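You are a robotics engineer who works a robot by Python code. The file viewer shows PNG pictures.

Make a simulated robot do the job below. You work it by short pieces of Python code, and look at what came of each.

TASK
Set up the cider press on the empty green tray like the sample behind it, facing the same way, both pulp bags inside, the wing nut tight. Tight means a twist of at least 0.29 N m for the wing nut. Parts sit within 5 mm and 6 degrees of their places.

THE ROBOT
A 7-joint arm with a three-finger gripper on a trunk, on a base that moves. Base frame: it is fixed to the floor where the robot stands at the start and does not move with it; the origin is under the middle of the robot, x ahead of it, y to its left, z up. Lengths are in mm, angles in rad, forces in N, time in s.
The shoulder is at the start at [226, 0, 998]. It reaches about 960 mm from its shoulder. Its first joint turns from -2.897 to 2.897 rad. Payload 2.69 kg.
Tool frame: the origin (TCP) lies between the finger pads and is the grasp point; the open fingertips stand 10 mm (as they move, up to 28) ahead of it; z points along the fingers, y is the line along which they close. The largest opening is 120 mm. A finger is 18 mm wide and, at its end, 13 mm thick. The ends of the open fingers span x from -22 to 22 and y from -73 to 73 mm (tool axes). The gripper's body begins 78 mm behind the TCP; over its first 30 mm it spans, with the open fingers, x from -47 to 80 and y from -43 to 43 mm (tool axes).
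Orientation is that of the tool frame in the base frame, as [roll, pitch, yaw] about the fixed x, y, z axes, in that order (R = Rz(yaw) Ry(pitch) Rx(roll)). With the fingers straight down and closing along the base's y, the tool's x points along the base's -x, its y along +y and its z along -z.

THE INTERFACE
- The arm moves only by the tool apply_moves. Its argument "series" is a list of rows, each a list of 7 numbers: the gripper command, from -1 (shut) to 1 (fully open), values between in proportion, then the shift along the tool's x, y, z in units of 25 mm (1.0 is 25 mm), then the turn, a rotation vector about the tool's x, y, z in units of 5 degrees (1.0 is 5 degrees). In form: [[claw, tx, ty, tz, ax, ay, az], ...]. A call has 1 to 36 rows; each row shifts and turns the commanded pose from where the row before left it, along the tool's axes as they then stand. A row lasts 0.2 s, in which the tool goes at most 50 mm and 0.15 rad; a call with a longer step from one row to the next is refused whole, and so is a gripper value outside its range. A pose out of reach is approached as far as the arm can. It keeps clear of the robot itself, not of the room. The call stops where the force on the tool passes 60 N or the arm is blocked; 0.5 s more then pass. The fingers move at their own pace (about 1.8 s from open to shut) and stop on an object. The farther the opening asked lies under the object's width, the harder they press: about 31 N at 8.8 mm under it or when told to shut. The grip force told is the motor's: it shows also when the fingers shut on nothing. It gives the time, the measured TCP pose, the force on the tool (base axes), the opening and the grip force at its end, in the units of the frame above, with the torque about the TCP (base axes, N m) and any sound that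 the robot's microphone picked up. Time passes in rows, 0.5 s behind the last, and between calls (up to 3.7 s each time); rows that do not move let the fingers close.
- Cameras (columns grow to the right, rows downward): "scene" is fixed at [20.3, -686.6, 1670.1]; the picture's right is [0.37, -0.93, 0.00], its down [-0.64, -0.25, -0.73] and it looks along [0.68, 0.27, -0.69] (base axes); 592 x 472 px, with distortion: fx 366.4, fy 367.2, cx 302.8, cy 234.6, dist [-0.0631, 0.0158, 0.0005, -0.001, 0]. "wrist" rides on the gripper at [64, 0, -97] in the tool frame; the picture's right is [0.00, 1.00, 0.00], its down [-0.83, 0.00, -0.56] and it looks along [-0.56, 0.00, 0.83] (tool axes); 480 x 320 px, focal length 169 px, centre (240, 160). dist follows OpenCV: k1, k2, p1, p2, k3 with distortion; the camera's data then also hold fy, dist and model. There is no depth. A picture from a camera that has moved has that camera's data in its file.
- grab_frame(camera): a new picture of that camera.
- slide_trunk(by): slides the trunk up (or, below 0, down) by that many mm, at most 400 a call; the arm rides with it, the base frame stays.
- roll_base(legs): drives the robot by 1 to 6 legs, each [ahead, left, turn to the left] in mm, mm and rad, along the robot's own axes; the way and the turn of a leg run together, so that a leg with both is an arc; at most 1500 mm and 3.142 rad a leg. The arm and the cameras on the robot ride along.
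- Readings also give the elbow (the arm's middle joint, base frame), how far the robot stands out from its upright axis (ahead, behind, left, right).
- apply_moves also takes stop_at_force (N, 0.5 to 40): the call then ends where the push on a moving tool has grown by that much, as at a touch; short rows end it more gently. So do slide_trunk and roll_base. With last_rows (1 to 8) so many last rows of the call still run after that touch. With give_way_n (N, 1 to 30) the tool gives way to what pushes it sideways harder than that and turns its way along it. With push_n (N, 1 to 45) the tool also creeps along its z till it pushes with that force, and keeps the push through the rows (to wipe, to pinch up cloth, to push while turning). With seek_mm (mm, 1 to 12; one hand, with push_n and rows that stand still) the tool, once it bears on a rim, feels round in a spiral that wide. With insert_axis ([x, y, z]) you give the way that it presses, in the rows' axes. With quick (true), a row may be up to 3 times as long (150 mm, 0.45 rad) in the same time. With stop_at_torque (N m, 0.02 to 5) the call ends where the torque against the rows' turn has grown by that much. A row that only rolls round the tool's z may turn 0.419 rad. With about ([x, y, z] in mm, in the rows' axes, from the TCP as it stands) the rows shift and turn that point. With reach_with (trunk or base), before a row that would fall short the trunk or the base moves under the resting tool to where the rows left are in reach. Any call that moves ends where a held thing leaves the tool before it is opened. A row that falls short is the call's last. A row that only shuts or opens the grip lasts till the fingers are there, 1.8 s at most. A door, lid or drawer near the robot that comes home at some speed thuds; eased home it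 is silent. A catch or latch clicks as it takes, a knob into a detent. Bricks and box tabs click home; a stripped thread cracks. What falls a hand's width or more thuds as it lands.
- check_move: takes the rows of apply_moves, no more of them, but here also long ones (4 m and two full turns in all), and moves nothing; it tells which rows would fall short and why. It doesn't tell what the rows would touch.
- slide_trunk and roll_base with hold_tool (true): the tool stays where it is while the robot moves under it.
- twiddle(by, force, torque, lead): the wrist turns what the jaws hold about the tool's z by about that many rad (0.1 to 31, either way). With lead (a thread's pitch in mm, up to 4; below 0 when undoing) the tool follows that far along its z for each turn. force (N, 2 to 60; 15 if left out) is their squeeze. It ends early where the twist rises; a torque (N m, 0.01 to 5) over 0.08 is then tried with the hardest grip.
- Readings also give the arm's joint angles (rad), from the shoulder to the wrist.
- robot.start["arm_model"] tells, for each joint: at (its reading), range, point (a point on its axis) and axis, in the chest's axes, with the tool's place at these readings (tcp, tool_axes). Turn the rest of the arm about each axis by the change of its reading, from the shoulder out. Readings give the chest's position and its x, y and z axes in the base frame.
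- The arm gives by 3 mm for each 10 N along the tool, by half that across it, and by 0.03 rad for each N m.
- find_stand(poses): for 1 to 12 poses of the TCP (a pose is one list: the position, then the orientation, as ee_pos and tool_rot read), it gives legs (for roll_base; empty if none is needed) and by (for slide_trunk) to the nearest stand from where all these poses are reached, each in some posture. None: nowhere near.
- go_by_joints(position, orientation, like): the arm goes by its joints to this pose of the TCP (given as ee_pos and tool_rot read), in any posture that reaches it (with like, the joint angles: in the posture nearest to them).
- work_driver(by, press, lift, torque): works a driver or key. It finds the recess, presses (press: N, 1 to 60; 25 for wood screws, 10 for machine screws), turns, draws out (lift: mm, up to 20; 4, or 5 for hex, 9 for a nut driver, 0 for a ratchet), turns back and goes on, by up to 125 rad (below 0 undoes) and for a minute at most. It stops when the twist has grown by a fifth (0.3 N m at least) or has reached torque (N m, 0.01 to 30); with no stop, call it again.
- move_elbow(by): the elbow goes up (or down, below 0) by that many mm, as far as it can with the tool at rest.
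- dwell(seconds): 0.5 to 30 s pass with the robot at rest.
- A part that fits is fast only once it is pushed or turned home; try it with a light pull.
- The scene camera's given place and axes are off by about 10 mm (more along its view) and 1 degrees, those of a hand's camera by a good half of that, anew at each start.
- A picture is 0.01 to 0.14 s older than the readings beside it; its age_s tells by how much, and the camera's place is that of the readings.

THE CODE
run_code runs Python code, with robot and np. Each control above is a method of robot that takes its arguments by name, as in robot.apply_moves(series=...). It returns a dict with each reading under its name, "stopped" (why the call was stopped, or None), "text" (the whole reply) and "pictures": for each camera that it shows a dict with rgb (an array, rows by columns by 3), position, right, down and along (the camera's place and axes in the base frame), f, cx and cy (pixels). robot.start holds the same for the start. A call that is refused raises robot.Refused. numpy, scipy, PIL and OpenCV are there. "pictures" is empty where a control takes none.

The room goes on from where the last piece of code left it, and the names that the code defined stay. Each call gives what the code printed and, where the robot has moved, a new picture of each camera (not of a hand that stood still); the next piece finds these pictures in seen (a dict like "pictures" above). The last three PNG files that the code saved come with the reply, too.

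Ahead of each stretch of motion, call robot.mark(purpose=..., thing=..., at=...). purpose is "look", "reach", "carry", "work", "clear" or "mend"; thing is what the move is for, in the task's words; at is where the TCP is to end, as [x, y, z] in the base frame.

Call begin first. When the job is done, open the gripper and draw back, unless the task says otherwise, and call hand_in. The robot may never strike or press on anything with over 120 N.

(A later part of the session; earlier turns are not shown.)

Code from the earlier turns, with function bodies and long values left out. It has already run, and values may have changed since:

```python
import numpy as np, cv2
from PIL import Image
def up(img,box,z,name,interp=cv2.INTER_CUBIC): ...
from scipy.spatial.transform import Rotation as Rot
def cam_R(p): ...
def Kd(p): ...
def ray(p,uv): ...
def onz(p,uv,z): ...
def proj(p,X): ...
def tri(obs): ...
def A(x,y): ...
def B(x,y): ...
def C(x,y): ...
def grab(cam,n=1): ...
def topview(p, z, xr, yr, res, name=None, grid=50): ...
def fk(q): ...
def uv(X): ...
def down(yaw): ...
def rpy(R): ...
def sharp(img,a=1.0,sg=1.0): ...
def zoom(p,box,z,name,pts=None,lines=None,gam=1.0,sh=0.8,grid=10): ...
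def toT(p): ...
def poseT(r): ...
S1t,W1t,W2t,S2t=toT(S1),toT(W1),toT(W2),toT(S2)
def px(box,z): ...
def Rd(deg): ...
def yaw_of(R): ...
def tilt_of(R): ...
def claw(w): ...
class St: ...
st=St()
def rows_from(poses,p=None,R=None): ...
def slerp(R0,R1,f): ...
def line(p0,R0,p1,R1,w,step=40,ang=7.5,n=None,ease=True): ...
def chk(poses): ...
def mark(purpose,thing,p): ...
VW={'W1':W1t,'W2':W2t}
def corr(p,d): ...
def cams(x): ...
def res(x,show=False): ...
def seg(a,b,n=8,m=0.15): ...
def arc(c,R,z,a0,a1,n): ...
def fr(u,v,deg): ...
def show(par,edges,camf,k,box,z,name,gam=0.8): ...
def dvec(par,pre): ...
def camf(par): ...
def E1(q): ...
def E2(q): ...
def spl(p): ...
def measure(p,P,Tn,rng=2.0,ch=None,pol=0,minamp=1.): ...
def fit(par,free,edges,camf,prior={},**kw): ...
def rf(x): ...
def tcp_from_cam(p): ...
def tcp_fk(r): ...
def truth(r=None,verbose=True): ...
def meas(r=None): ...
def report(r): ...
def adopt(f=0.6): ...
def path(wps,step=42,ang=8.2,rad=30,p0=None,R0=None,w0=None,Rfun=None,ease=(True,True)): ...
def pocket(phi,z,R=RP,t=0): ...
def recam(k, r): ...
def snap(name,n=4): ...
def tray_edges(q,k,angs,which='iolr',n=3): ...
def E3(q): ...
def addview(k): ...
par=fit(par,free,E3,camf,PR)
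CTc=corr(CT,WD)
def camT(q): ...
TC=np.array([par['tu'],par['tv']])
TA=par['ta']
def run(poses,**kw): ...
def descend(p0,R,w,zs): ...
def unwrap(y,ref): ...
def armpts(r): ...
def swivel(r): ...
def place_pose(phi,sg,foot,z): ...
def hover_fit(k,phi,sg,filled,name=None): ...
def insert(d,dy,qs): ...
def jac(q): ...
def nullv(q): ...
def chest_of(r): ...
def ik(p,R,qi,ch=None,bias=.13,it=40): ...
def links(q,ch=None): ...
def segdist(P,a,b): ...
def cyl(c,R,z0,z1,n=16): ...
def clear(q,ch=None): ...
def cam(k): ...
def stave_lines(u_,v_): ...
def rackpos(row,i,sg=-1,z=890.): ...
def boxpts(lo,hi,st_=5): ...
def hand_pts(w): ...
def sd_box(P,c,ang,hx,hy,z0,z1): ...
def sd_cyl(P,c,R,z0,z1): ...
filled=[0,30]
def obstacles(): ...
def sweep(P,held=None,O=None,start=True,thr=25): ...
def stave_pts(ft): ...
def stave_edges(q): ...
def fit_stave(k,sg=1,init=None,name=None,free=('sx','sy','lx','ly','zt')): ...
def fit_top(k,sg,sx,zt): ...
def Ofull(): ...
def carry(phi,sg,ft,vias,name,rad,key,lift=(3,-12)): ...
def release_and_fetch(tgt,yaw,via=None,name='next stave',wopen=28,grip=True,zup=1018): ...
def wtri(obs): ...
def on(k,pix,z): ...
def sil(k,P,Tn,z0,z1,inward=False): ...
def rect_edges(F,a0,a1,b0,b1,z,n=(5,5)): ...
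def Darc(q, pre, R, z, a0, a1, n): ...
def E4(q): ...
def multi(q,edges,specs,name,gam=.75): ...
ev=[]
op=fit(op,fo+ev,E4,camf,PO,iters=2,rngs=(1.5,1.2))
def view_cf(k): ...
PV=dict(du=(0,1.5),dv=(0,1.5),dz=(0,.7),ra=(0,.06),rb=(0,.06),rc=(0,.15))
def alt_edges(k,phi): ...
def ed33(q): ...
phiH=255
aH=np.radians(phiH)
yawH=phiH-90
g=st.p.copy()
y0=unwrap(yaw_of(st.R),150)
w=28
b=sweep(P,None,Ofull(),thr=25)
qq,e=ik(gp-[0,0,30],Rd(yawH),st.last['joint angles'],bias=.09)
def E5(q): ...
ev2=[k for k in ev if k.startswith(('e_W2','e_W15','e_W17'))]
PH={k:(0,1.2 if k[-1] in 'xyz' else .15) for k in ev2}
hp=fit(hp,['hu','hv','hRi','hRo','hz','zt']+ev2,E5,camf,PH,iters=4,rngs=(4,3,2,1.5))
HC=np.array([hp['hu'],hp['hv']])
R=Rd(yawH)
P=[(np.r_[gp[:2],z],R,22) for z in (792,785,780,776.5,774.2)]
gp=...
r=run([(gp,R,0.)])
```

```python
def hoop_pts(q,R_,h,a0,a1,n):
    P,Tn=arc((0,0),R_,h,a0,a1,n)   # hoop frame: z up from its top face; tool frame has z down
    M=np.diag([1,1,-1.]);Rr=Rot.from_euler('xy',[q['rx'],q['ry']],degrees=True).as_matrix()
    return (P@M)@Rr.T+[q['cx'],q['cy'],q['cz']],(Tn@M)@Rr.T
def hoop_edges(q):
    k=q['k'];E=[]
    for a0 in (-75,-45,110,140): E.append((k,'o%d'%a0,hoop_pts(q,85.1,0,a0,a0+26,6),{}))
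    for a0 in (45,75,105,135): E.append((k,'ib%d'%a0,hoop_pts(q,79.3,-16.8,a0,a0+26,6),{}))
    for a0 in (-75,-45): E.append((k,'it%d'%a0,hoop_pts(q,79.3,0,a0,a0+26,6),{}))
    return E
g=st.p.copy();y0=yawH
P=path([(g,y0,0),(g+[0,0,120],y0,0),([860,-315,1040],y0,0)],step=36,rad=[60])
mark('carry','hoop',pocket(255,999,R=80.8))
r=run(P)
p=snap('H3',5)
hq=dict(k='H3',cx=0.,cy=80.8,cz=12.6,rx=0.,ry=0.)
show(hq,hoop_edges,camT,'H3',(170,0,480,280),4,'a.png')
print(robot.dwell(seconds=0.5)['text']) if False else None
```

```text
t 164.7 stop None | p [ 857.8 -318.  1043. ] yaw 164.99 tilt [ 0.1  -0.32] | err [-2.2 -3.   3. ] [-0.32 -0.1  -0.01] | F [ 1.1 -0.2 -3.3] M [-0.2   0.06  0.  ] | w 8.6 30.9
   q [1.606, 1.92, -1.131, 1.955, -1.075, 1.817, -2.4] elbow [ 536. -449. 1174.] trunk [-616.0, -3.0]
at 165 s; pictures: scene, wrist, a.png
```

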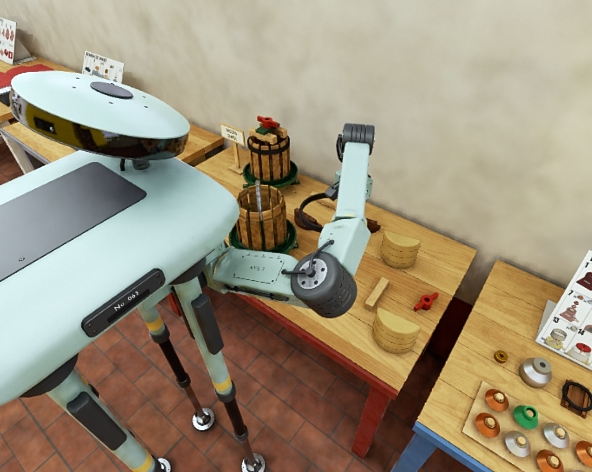

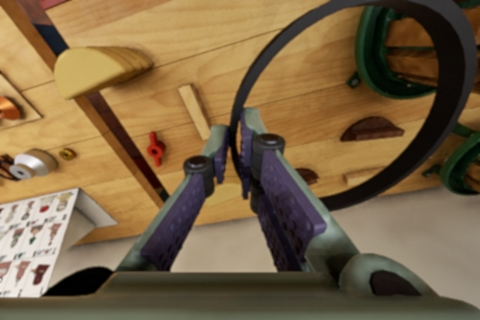

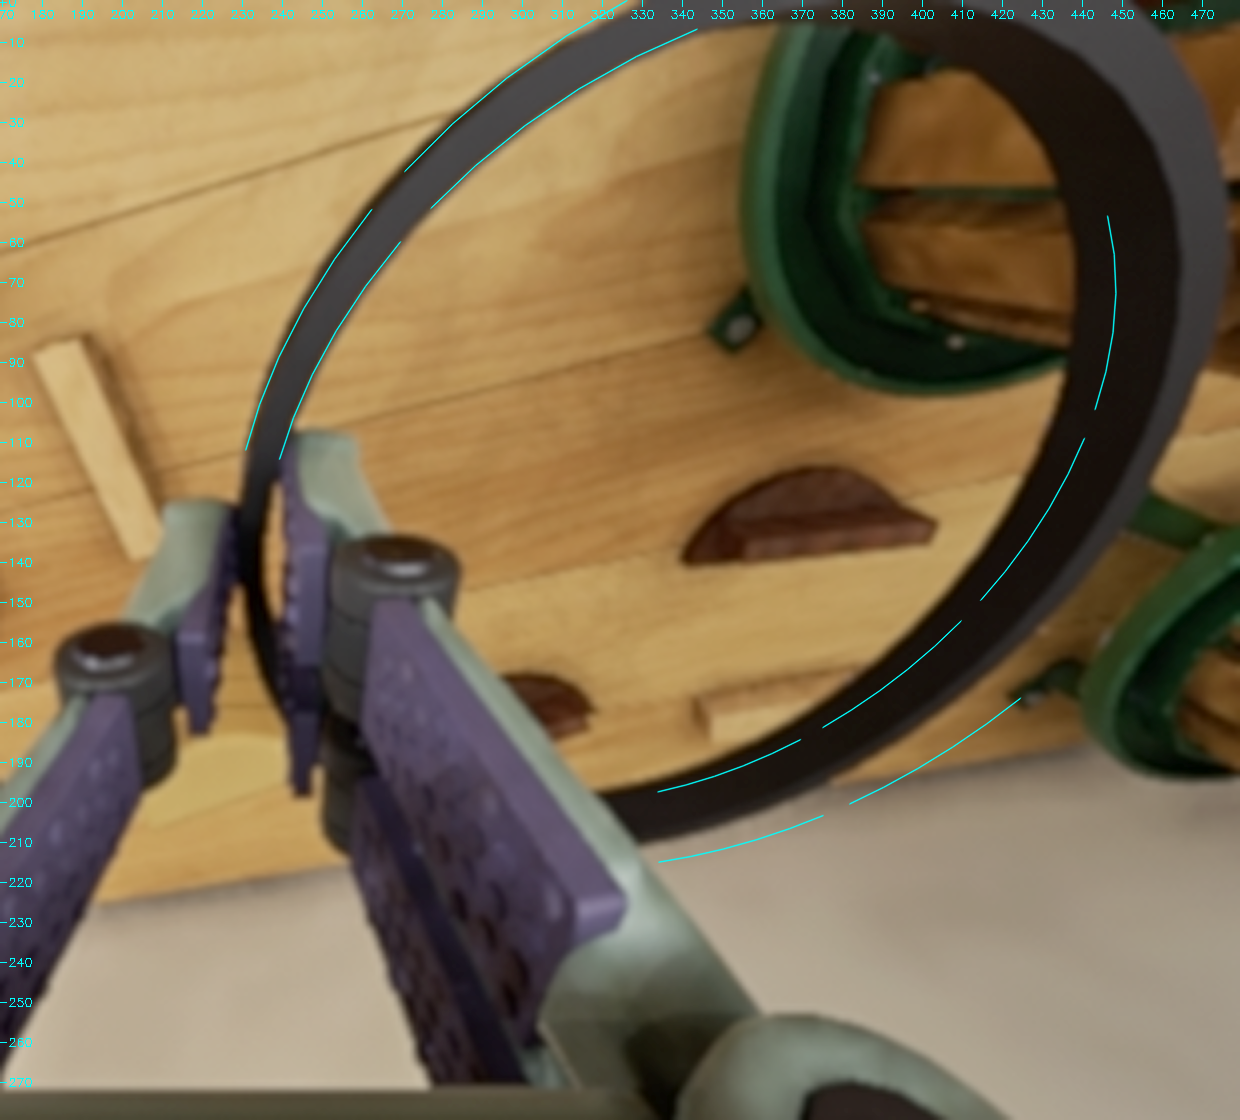

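```python
def hoop_edges(q):
    k=q['k'];E=[]
    for a0 in (-75,-45,55,85,115,140): E.append((k,'o%d'%a0,hoop_pts(q,85.1,0,a0,a0+26,6),{}))
    for a0 in (20,50,80,110,135): E.append((k,'ib%d'%a0,hoop_pts(q,79.3,-16.8,a0,a0+26,6),{}))
    for a0 in (-75,-45): E.append((k,'it%d'%a0,hoop_pts(q,79.3,0,a0,a0+26,6),{}))
    return E
hq=dict(k='H3',cx=0.,cy=80.4,cz=15.8,rx=2.3,ry=0.)
hq=fit(hq,['cx','cy','cz','rx','ry'],hoop_edges,camT,{},iters=4,rngs=(4,3,2,1.5))
show(hq,hoop_edges,camT,'H3',(170,0,480,280),4,'a.png')
h2=fit(dict(k='H2',cx=0.,cy=80.8,cz=12.6,rx=0.,ry=0.),['cx','cy','cz','rx','ry'],hoop_edges,camT,{},iters=3,rngs=(3,2,1.5))
```

```text
cx=-0.53(0.11)  cy=81.37(0.18)  cz=16.72(0.26)  rx=2.72(0.13)  ry=0.25(0.11)
edges 13 off: ['H3/o-75:0.58', 'H3/o-45:1.53']
cx=-0.61(0.12)  cy=81.06(0.19)  cz=12.52(0.27)  rx=0.14(0.13)  ry=0.49(0.13)
edges 13 off: ['H2/o-75:0.88', 'H2/o-45:1.17']
at 165 s; pictures: a.png
```

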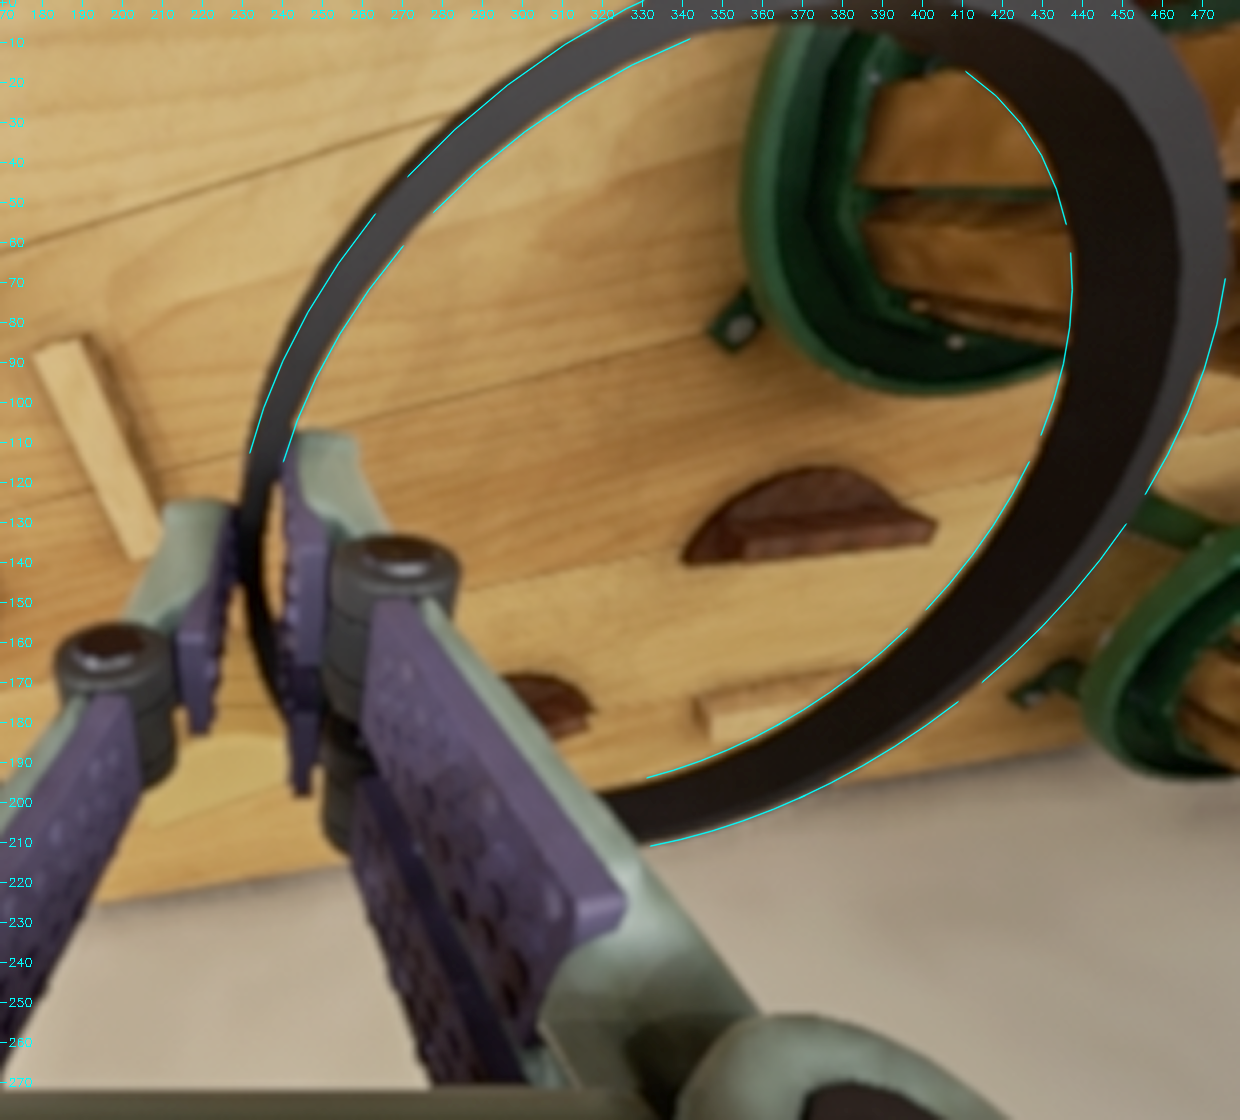

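```python
adopt(.7)
R=Rd(yawH);cen=np.array([hq['cx'],hq['cy']-.6,0]);tp=np.r_[TC,0]-R@cen
g=st.p.copy()
P=path([(g,yawH,0),([848,-265,1096],yawH,0),([tp[0],tp[1],1098],yawH,0),([tp[0],tp[1],1019],yawH,0)],step=34,rad=[30,22])
hoopH=np.vstack([hoop_pts(hq,R_,h_,0,360,90)[0] for R_ in (79.3,85.1) for h_ in (0,-8,-16.8)])
inrack=[];b=sweep(P,hoopH,Ofull(),thr=14);chk(P)
if min(v[0] for v in b.values())>3:
    r=run(P);p=snap('H4',5)
    tops=[]
    for an in range(0,360,30):
        F=fr(TC[0],TC[1],an+TA);tops.append(np.array([F(69.6,-15,974.5),F(69.6,15,974.5),F(73.2,15,974.5),F(73.2,-15,974.5),F(69.6,-15,974.5)]))
    zoom(cam('H4'),(170,0,480,280),4,'a.png',lines=tops,gam=.7)
```

```text
clearance {'s0': (9.5, 11), 's30': (8.2, 11), 's330': (11.6, 11), 's300': (13.3, 11), 's180': (12.1, 11), 's150': (10.3, 11), 's120': (8.6, 11), 's90': (7.8, 11), 's60': (7.8, 11)}
every row is in reach
t 167.3 stop None | p [ 822.4  -74.4 1018.1] yaw 164.96 tilt [0.14 0.1 ] | err [ 0.2  1.9 -0.9] [ 0.1  -0.14 -0.04] | F [ 0.6  0.6 -3.3] M [-0.24  0.06  0.  ] | w 8.6 30.7
   q [1.147, 1.957, -1.051, 2.251, -0.946, 1.689, -1.642] elbow [ 679. -402. 1191.] trunk [-616.0, -3.0]
at 167 s; pictures: scene, wrist, a.png
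```

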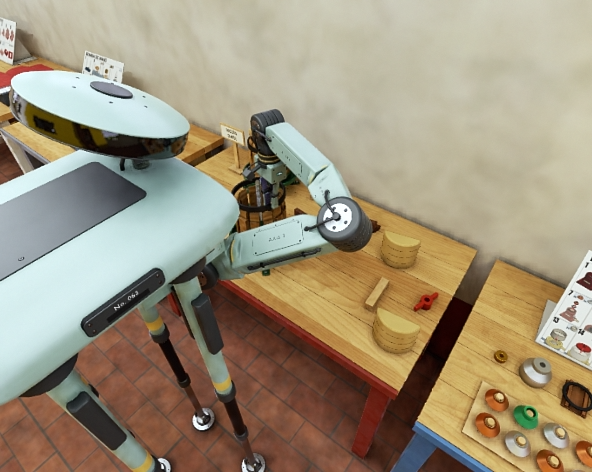

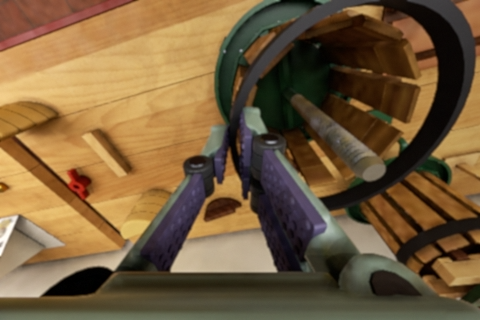

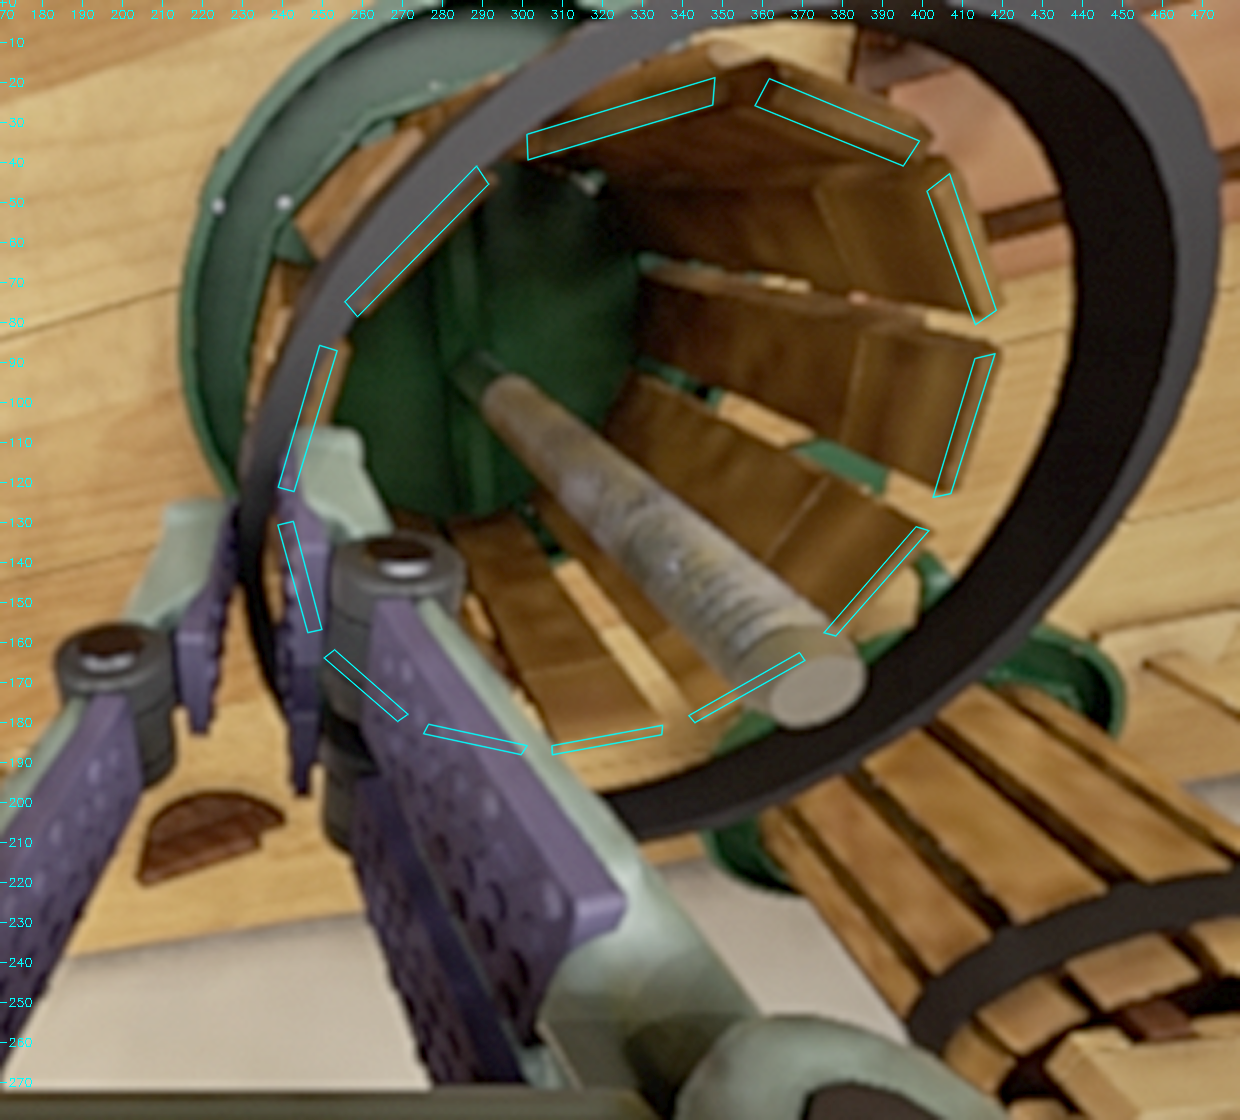

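```python
def ed(q): return [('H4','sp',arc(TC,par['sR'],par['sz'],0,340,14),dict(ch=[0,0,1])),('H4','rim',arc(TC,par['rimR'],par['rimz'],205,265,10),dict(ch=[1,0,0]))]
z0=dict(du=0.,dv=0.,dz=0.,ra=0.,rb=0.,rc=0.)
qa=fit(z0,list(z0),ed,view_cf('H4'),PV,rngs=(2.5,1.5,1.2));c_=view_cf('H4')(qa)['H4']
hq['k']='H4';hq=fit(hq,['cx','cy','cz','rx','ry'],lambda q:[e for e in hoop_edges(q) if not e[1].startswith(('o-','it'))]+[e for e in hoop_edges(q) if e[1].startswith('it')],camT,{'cx':(hq['cx'],.5),'cy':(hq['cy'],.5),'ry':(hq['ry'],.3)},rngs=(2.5,2,1.5))
Rcw=cam_R(c_).T@cam_R(CTc);hc=c_['position']+Rcw@(hoop_pts(hq,0.,-16.8,0,1,2)[0][0]-CTc['position'])
print('hoop bottom centre',hc,'tray',TC)
d=TC-hc[:2];print(d)
if np.linalg.norm(d)<4:
    p0=st.p+[d[0],d[1],0];dz=st.p[2]-st.mp[2]
    r=run(descend(p0,st.R,0,np.array([1014,1009,1005.5,1003])+dz),stop_at_force=3)
    p=snap('H5',3);zoom(cam('H5'),(170,0,480,280),4,'a.png',gam=.7)
```

```text
du=-0.56(0.32)  dv=-2.27(0.20)  dz=0.02(0.21)  ra=-0.01(0.06)  rb=0.01(0.06)  rc=0.00(0.15)
edges 2 off: []
cx=-0.42(0.12)  cy=81.52(0.20)  cz=16.94(0.28)  rx=3.03(0.13)  ry=0.23(0.12)
edges 11 off: ['H4/ib110:-0.48']
hoop bottom centre [843.195   1.142 984.527] tray [843.662   1.572]
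[0.467 0.43 ]
t 168.5 stop None | p [ 823.9  -74.9 1003.7] yaw 165.00 tilt [-0.03  0.33] | err [ 1.2  1.  -0.2] [0.33 0.03 0.  ] | F [ 0.5 -0.1 -3. ] M [-0.24  0.09  0.  ] | w 8.6 31.0
   q [1.145, 1.937, -1.082, 2.274, -0.976, 1.669, -1.637] elbow [ 682. -404. 1184.] trunk [-616.0, -3.0]
at 169 s; pictures: scene, wrist, a.png
```

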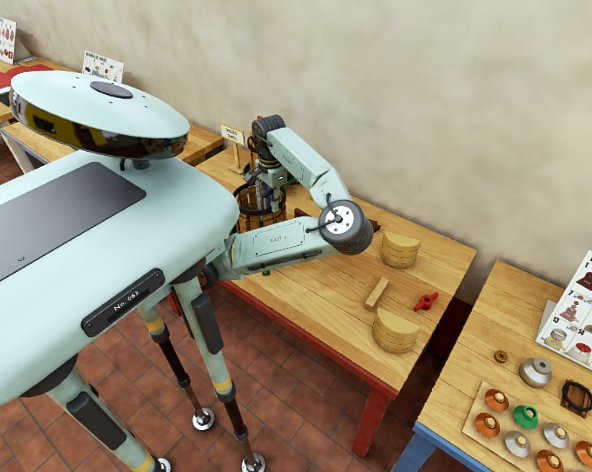

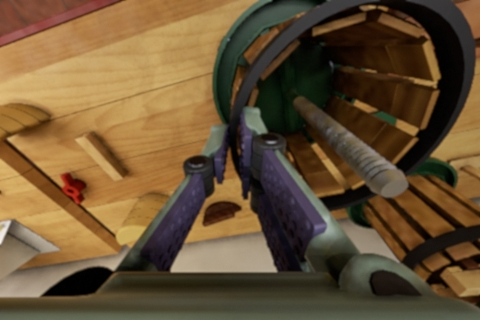

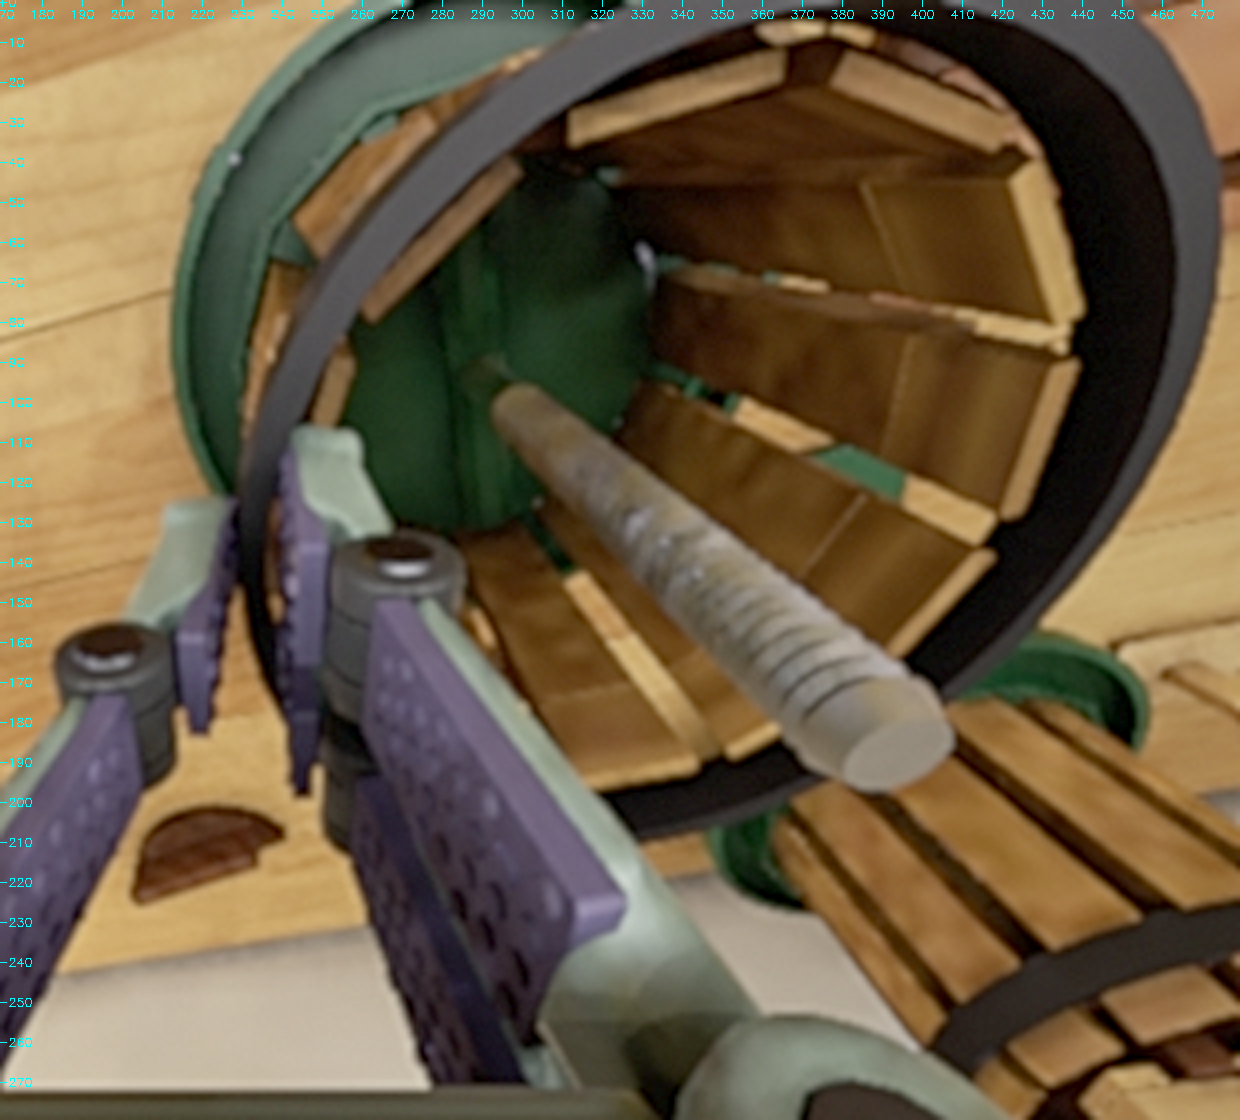

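```python
mark('clear','hoop',st.p)
r=run([(st.p,st.R,20)])
p=snap('H6',4)
zoom(cam('H6'),(170,0,480,280),4,'a.png',lines=[arc(TC,85.1,942.2+16.8,0,360,73)[0]],gam=.7)
up(grab('scene',4)['rgb'],(220,160,305,270),8,'b.png')
```

```text
t 169.3 stop None | p [ 822.3  -73.6 1003.6] yaw 165.02 tilt [-0.04  0.34] | err [-0.4  2.3 -0.4] [0.34 0.04 0.02] | F [-0.4  0.1  0.5] M [-0.    0.05  0.02] | w 20.0 0.0
   q [1.143, 1.939, -1.082, 2.276, -0.974, 1.667, -1.634] elbow [ 680. -403. 1183.] trunk [-616.0, -3.0]
   >> mean force: [0.21, 0.41, -0.57]
at 169 s; pictures: scene, wrist, a.png, b.png
```

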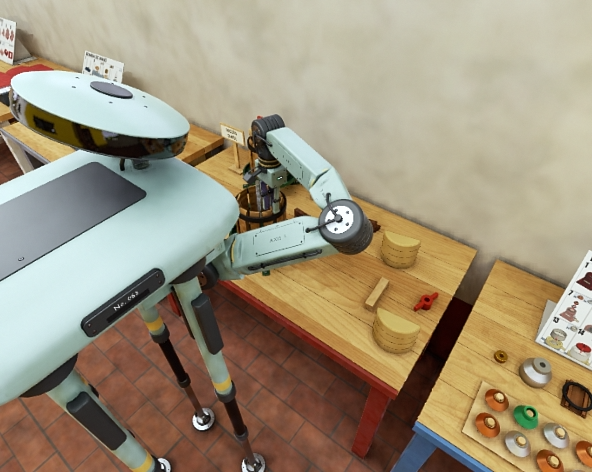

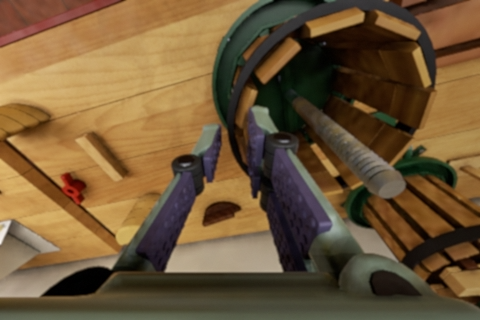

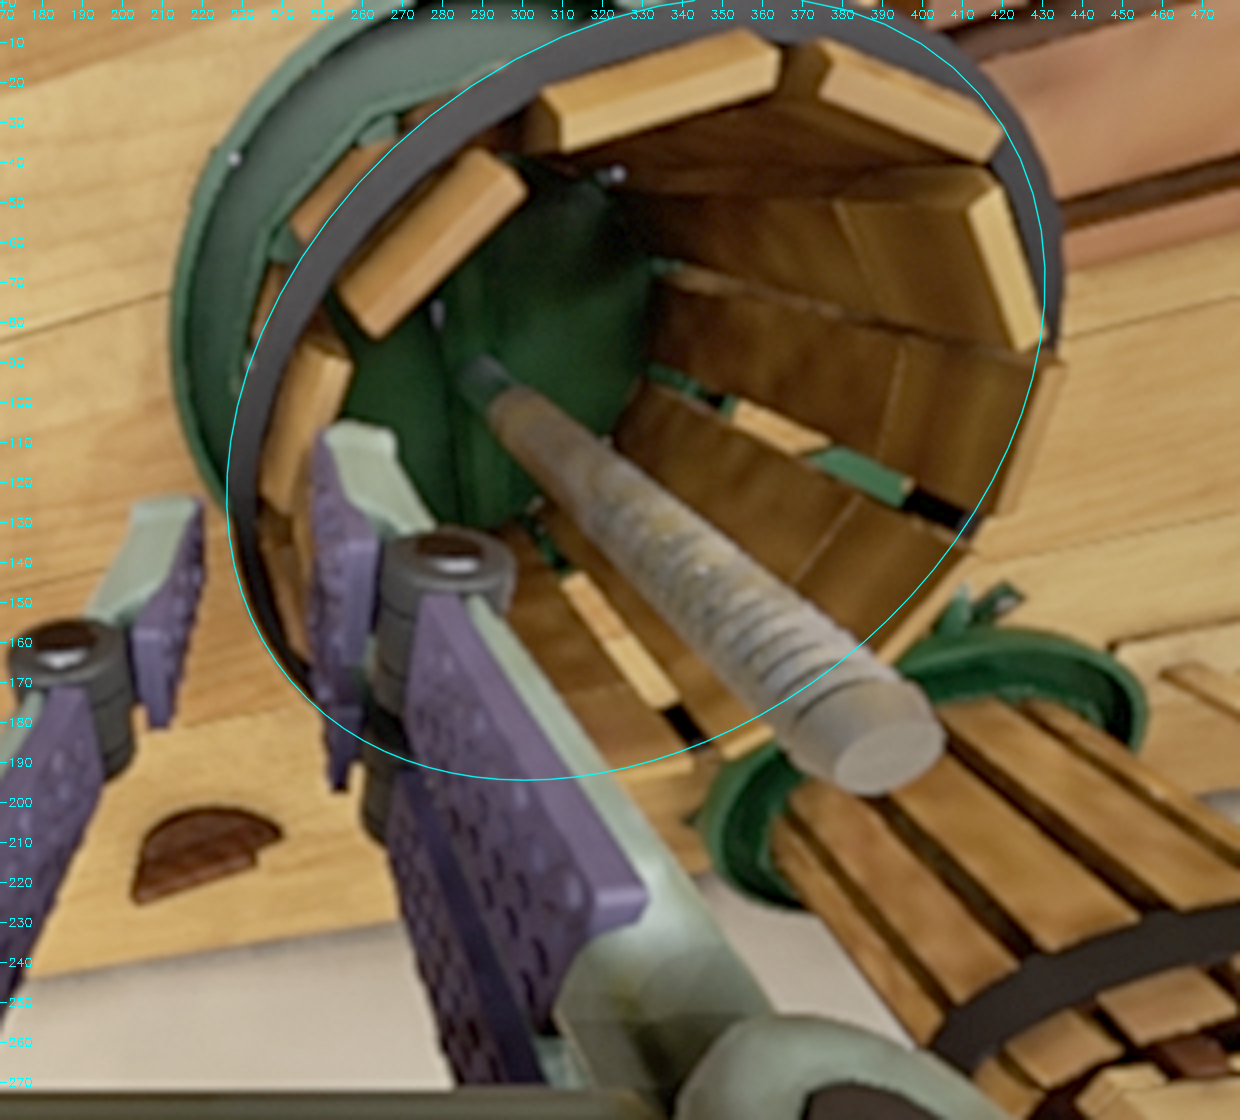

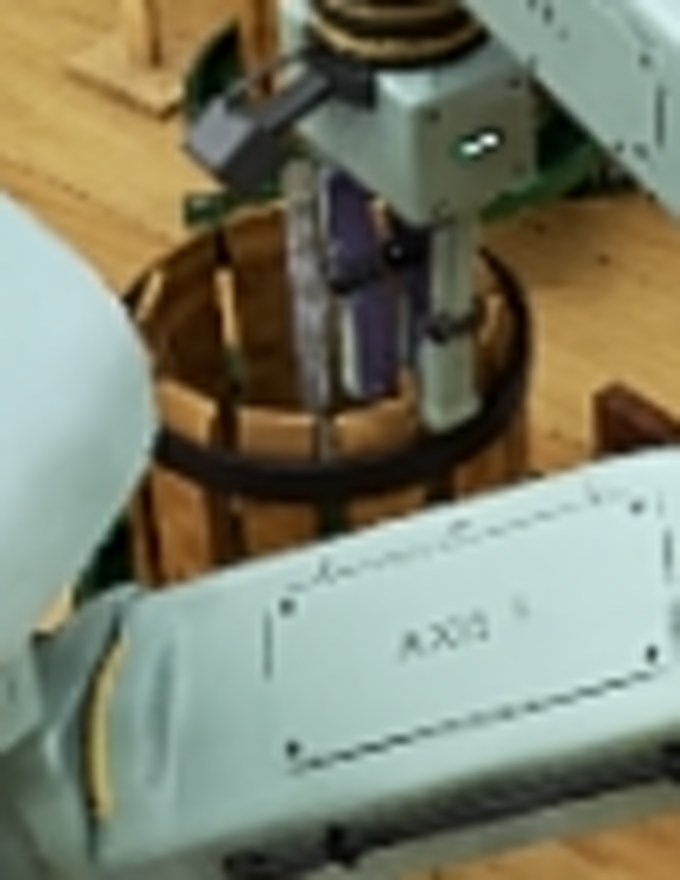

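```python
def ed(q): return [('H6','sp',arc(TC,par['sR'],par['sz'],0,340,14),dict(ch=[0,0,1])),('H6','rim',arc(TC,par['rimR'],par['rimz'],205,265,10),dict(ch=[1,0,0]))]
qa=fit(z0,list(z0),ed,view_cf('H6'),PV,rngs=(2.5,1.5,1.2));c6=view_cf('H6')(qa)['H6']
def wh(q,R_,h,a0,a1,n):
    P,Tn=arc((0,0),R_,h,a0,a1,n);Rr=Rot.from_euler('xy',[q['rx'],q['ry']],degrees=True).as_matrix();return P@Rr.T+[q['u'],q['v'],q['z']],Tn@Rr.T
def ed(q): return [('H6','o%d'%a0,wh(q,85.1,0,a0,a0+20,6),dict(ch=[1,0,0])) for a0 in (108,130)]+[('H6','o%d'%a0,wh(q,85.1,0,a0,a0+20,6),dict(ch=[0,0,1],minamp=.3)) for a0 in (185,210,232)]+[('H6','ob',wh(q,85.1,-16.8,255,280,6),dict(ch=[1,0,0]))]
qh=dict(u=TC[0],v=TC[1],z=961.,rx=0.,ry=0.)
qh=fit(qh,list(qh),ed,lambda q:{'H6':dict(c6)},{'u':(TC[0],1.),'v':(TC[1],1.),'rx':(0,1.5),'ry':(0,1.5)},rngs=(3,2,1.5))
zoom(c6,(200,0,460,200),5,'a.png',lines=[wh(qh,85.1,0,0,360,73)[0],wh(qh,79.3,0,0,360,73)[0]],gam=.7)
```

```text
du=0.46(0.31)  dv=-2.14(0.19)  dz=-0.30(0.16)  ra=-0.00(0.06)  rb=-0.01(0.06)  rc=-0.01(0.15)
edges 2 off: []
u=844.01(0.12)  v=-0.21(0.18)  z=966.50(0.87)  rx=-2.34(0.46)  ry=-1.50(0.58)
edges 6 off: ['H6/ob:-0.32']
at 169 s; pictures: a.png
```

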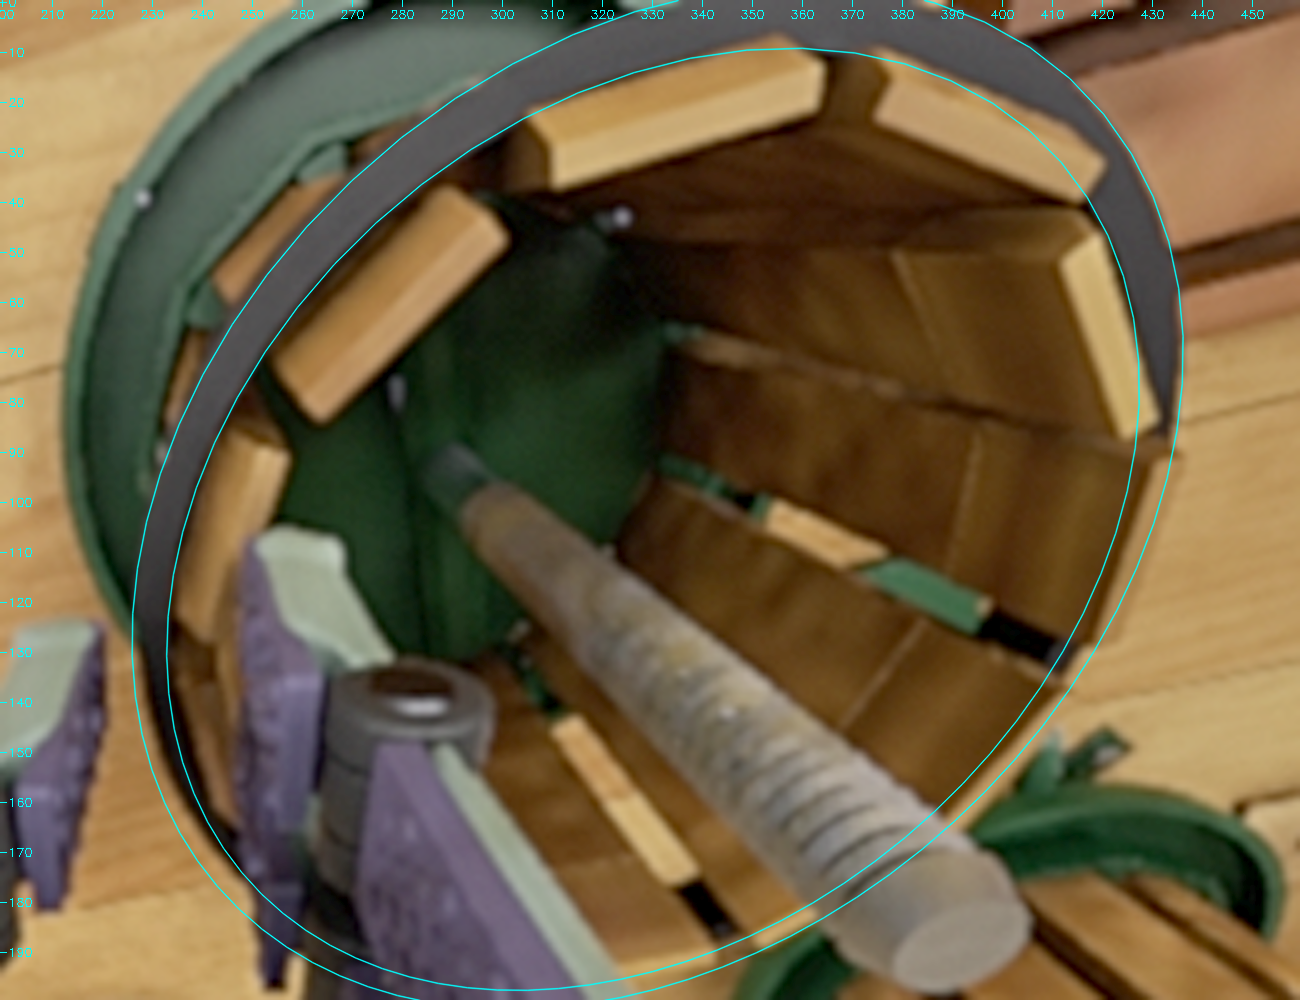

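```python
L=[arc(TC,79.3,942.2,0,110,40)[0],arc(TC,79.3,959,0,110,40)[0],arc(TC,85.1,959,90,300,60)[0]]
for an in (0,30,60,90,120):
    F=fr(TC[0],TC[1],an+TA);L.append(np.array([F(69.6,-15,942.2),F(69.6,15,942.2)]))
zoom(c6,(300,70,450,205),8,'a.png',lines=L,gam=.6)
Sx=toT(grab('scene',8));VW['S4']=Sx;SD=dvec(op,'s_');cS=corr(Sx,SD)
i1=zoom(cS,(230,178,295,230),16,None,lines=[arc(TC,85.1,942.2,150,330,60)[0],arc(TC,85.1,959,0,360,90)[0]],gam=.7,sh=.3)
Image.fromarray(i1).save('b.png')
```

```text
at 169 s; pictures: a.png, b.png
```

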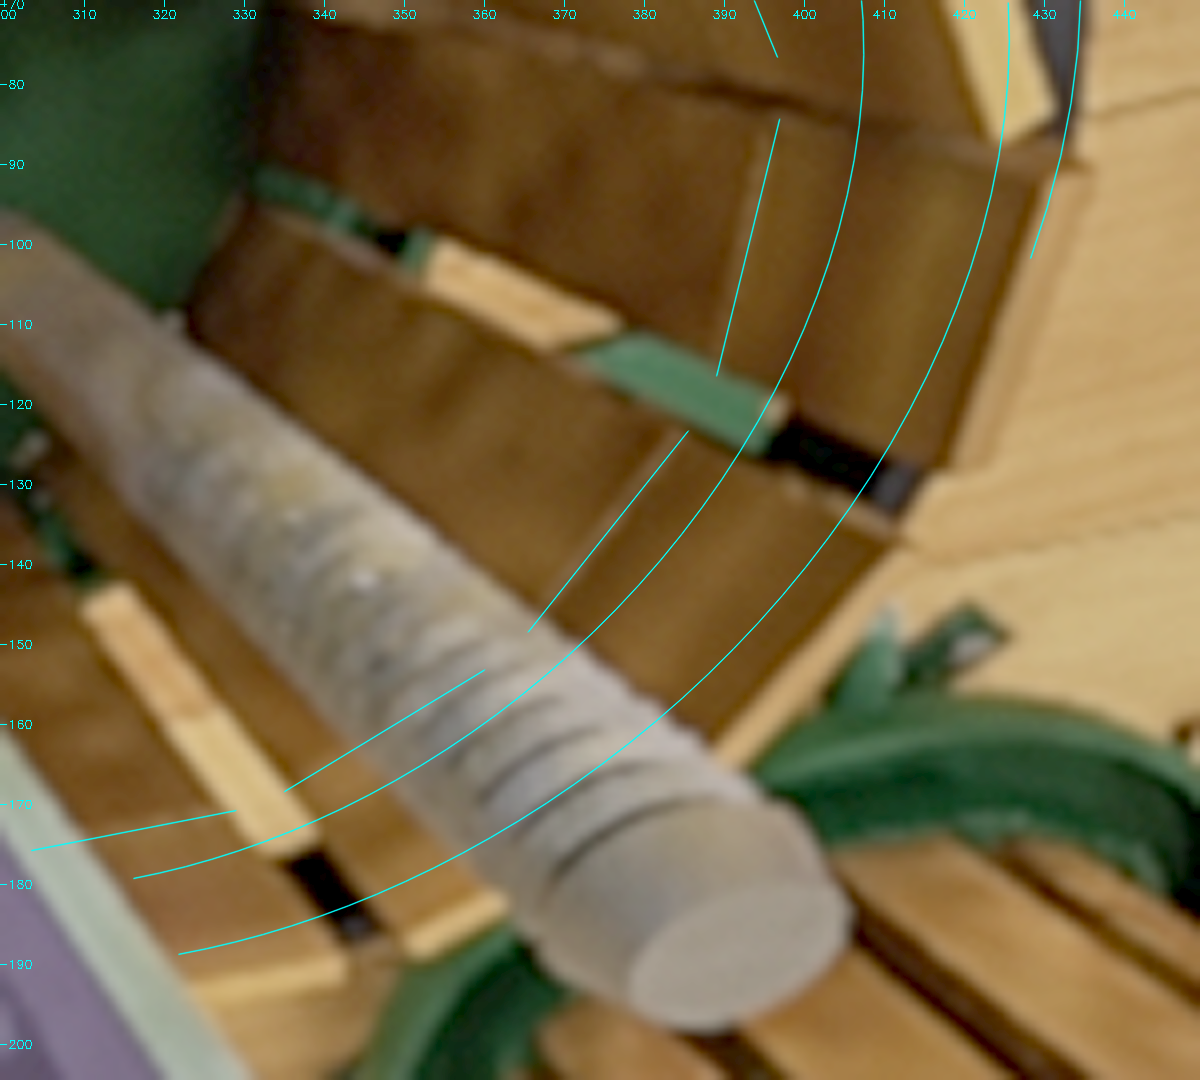

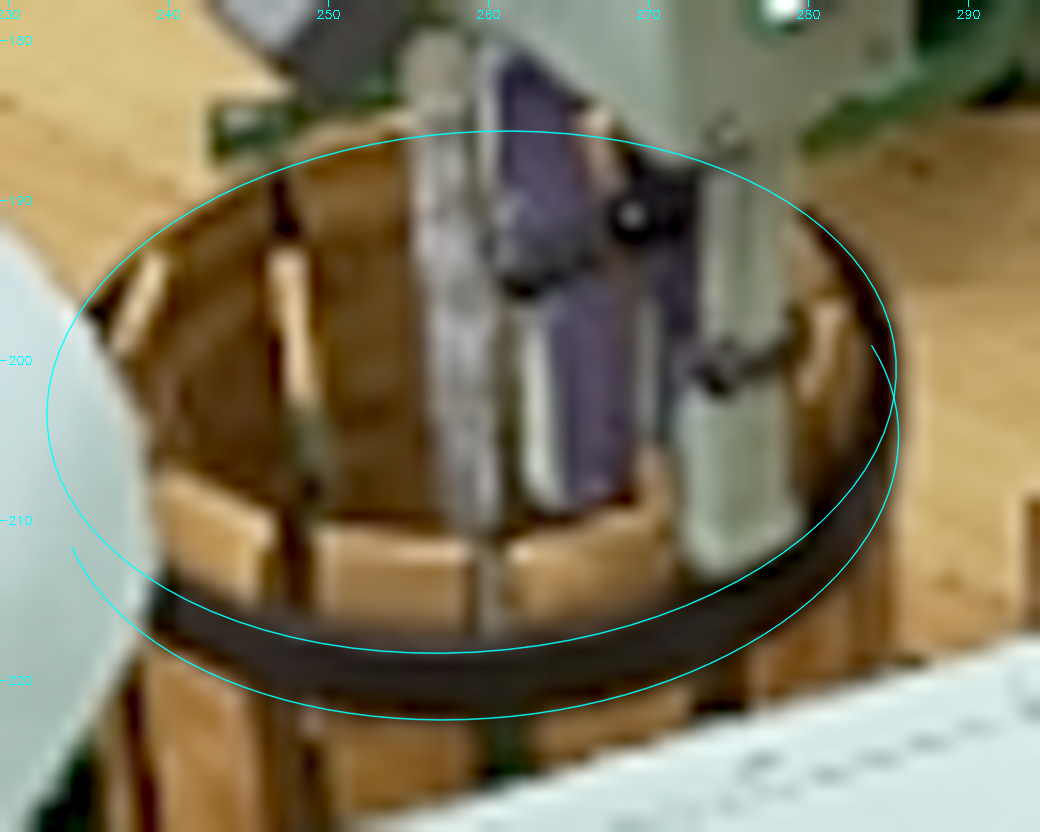

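```python
def ed(q):
    E=[('H6','o%d'%a0,wh(q,85.1,0,a0,a0+20,6),dict(ch=[1,0,0])) for a0 in (108,130)]+[('H6','o%d'%a0,wh(q,85.1,0,a0,a0+20,6),dict(ch=[0,0,1],minamp=.3)) for a0 in (185,210,232)]
    E+=[('H6','g75b',wh(q,79.3,-q['h'],74,76.5,3),{}),('H6','g15b',wh(q,79.3,-q['h'],14,16.5,3),{}),('H6','g75t',wh(q,85.1,0,73.5,76,3),{})]
    E+=[('S4','b%d'%a0,wh(q,85.1,-q['h'],a0-8,a0+8,4),dict(ch=[1,0,0])) for a0 in (180,210,240,270)]
    E+=[('S4','t%d'%a0,wh(q,79.3,0,a0-8,a0+8,4),dict(ch=[1,0,0])) for a0 in (180,210,240)]
    return E
qh=dict(u=TC[0],v=TC[1],z=961.,rx=0.,ry=0.,h=16.6)
cfh=lambda q:{'H6':dict(c6),'S4':dict(cS)}
qh=fit(qh,list(qh),ed,cfh,{'u':(TC[0],1.5),'v':(TC[1],1.5),'rx':(0,2),'ry':(0,2),'h':(16.6,.4)},rngs=(2.5,2,1.5))
print({a0:round(float(wh(qh,82,-qh['h'],a0,a0+1,2)[0][0][2]),1) for a0 in range(0,360,45)})
# sample: tray rim, hoop, in scene + wrist views
def edS(q):
    c=(q['u'],q['v']);E=[]
    E+=[('S1','hb%d'%a0,arc(c,85.1,q['zb'],a0-8,a0+8,4),dict(ch=[1,0,0])) for a0 in (180,210,240,270)]
    E+=[('S1','ht%d'%a0,arc(c,79.3,q['zb']+16.6,a0-8,a0+8,4),dict(ch=[1,0,0])) for a0 in (180,210,240)]
    E+=[('S1','rim',arc(c,par['rimR'],par['rimz'],300,335,6),dict(ch=[1,0,0])),('S1','rim',arc(c,par['rimR'],par['rimz'],115,150,6),dict(ch=[1,0,0]))]
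    for k,A_ in (('W2',(180,210,240)),('W3',(150,180,210,240)),('W32',(210,240)),('H6',(210,240))):
        E+=[(k,'hb%d'%a0,arc(c,85.1,q['zb'],a0-8,a0+8,4),dict(ch=[1,0,0])) for a0 in A_]
        E+=[(k,'ht%d'%a0,arc(c,79.3,q['zb']+16.6,a0-8,a0+8,4),dict(ch=[1,0,0])) for a0 in A_]
    E+=[('W3','rim',arc(c,par['rimR'],par['rimz'],262,300,6),dict(ch=[1,0,0])),('W3','rim',arc(c,par['rimR'],par['rimz'],120,150,6),dict(ch=[1,0,0])),('W2','rim',arc(c,par['rimR'],par['rimz'],262,310,6),dict(ch=[1,0,0])),('W32','rim',arc(c,par['rimR'],par['rimz'],268,310,6),dict(ch=[1,0,0]))]
    return E
cfS=lambda q:{'S1':corr(S1t,SD),'W2':camf(par)['W2'],'W3':camf(par)['W3'],'W32':cam('W32'),'H6':dict(c6)}
qS=dict(u=1156.,v=240.,zb=943.)
qS=fit(qS,list(qS),edS,cfS,{},iters=4,rngs=(3,2.5,2,1.5))
ims=[zoom(cfS(qS)[k],box,z,None,lines=[P for (kk,_,(P,_),_) in edS(qS) if kk==k],gam=.75,sh=.3) for k,box,z in (('S1',(235,110,305,205),7),('W3',(120,165,235,260),7))]
Image.fromarray(np.hstack(ims)).save('a.png')
```

```text
u=844.06(0.12)  v=0.01(0.17)  z=960.64(0.42)  rx=1.31(0.25)  ry=-0.21(0.28)  h=17.35(0.37)
edges 15 off: ['H6/o210:0.49', 'H6/o232:-0.34', 'H6/g75b:-0.36', 'H6/g15b:-0.33', 'H6/g75t:0.46', 'S4/b240:-0.34', 'S4/t210:0.97', 'S4/t240:1.14']
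{0: 943.6, 45: 944.8, 90: 945.2, 135: 944.4, 180: 943.0, 225: 941.8, 270: 941.4, 315: 942.2}
u=1163.16(0.43)  v=241.70(0.29)  zb=945.06(0.25)
edges 35 off: ['S1/hb180:-0.46', 'S1/hb210:-0.73', 'S1/hb240:-0.66', 'S1/hb270:-0.38', 'S1/ht240:0.47', 'W2/hb210:-0.31', 'W2/hb240:-0.36', 'W2/ht180:0.90', 'W2/ht240:0.50', 'W3/hb150:-0.52', 'W3/hb180:-0.36', 'W3/hb210:-0.68', 'W3/hb240:-0.57', 'W3/ht150:0.71', 'W3/ht180:0.43', 'W3/ht240:0.49', 'W32/ht210:1.18', 'W32/ht240:1.31', 'H6/hb210:-0.78', 'H6/hb240:-1.00', 'H6/ht240:0.32', 'W3/rim:0.59', 'W32/rim:0.43']
at 169 s; pictures: a.png
```

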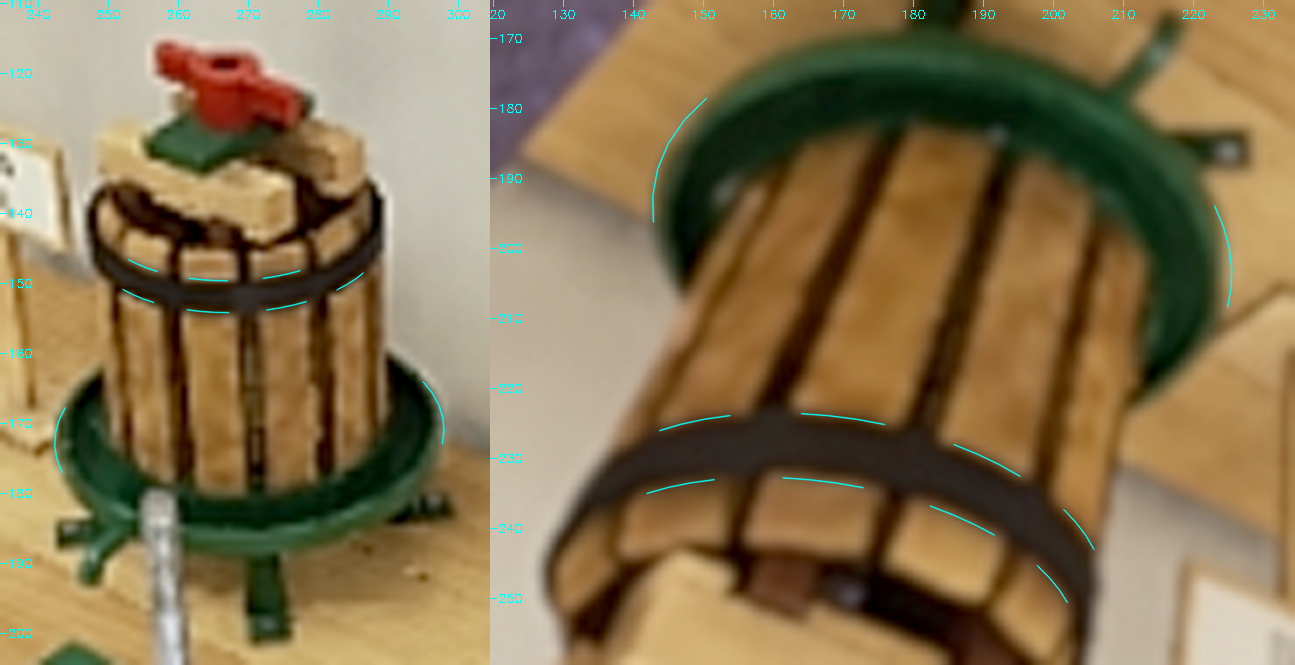

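```python
SC=np.array([qS['u'],qS['v']])
def bag_pose(cu,cv,head,z,xo=35.,yo=36.6):
    R=Rd(head-90);return np.array([cu,cv,z])+R@np.array([xo,-yo,0]),head-90
gp,yw=bag_pose(op['g1u'],op['g1v'],op['g1a'],908)
adopt(.5);g=st.p.copy()
P=path([(g,yawH,20),(g+[-2,-10,30],yawH-2,24),([800,-250,1010],yawH-30,76),(gp+[0,10,30],yw+3,76),(gp,yw,76)],rad=[14,60,20])
O=Ofull();O['hoop']=lambda P:sd_cyl(P,TC,86,942,961)
print(len(P),gp,yw);b=sweep(P,None,O,thr=15);chk(P)
mark('reach','first pulp bag',gp-[0,0,43]);r=run(P);st.yaw=yw
p=snap('B1',5)
def bag_lines(cu,cv,head,z,R_=65,f_=13.6):
    a1=np.degrees(np.arccos(f_/R_));P=arc((cu,cv),R_,z,head-a1,head+a1,40)[0];return np.vstack([P,P[:1]])
zoom(cam('B1'),(100,40,380,280),4,'a.png',lines=[bag_lines(op['g1u'],op['g1v'],op['g1a'],855.5)],gam=.9)
```

```text
13 [ 769.789 -505.072  908.   ] 95.52365149715212
clearance {'s270': (9.2, 1), 's240': (9.2, 1)}
every row is in reach
t 172.4 stop None | p [ 768.9 -506.3  910. ] yaw 95.79 tilt [0.16 0.4 ] | err [-0.9 -1.2  2. ] [ 0.4  -0.16  0.26] | F [ 0.   0.  -0.4] M [-0.    0.01  0.06] | w 76.0 0.1
   q [1.963, 1.758, -1.426, 1.892, -1.34, 1.644, -1.731] elbow [ 414. -452. 1110.] trunk [-616.0, -3.0]
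at 172 s; pictures: scene, wrist, a.png
```

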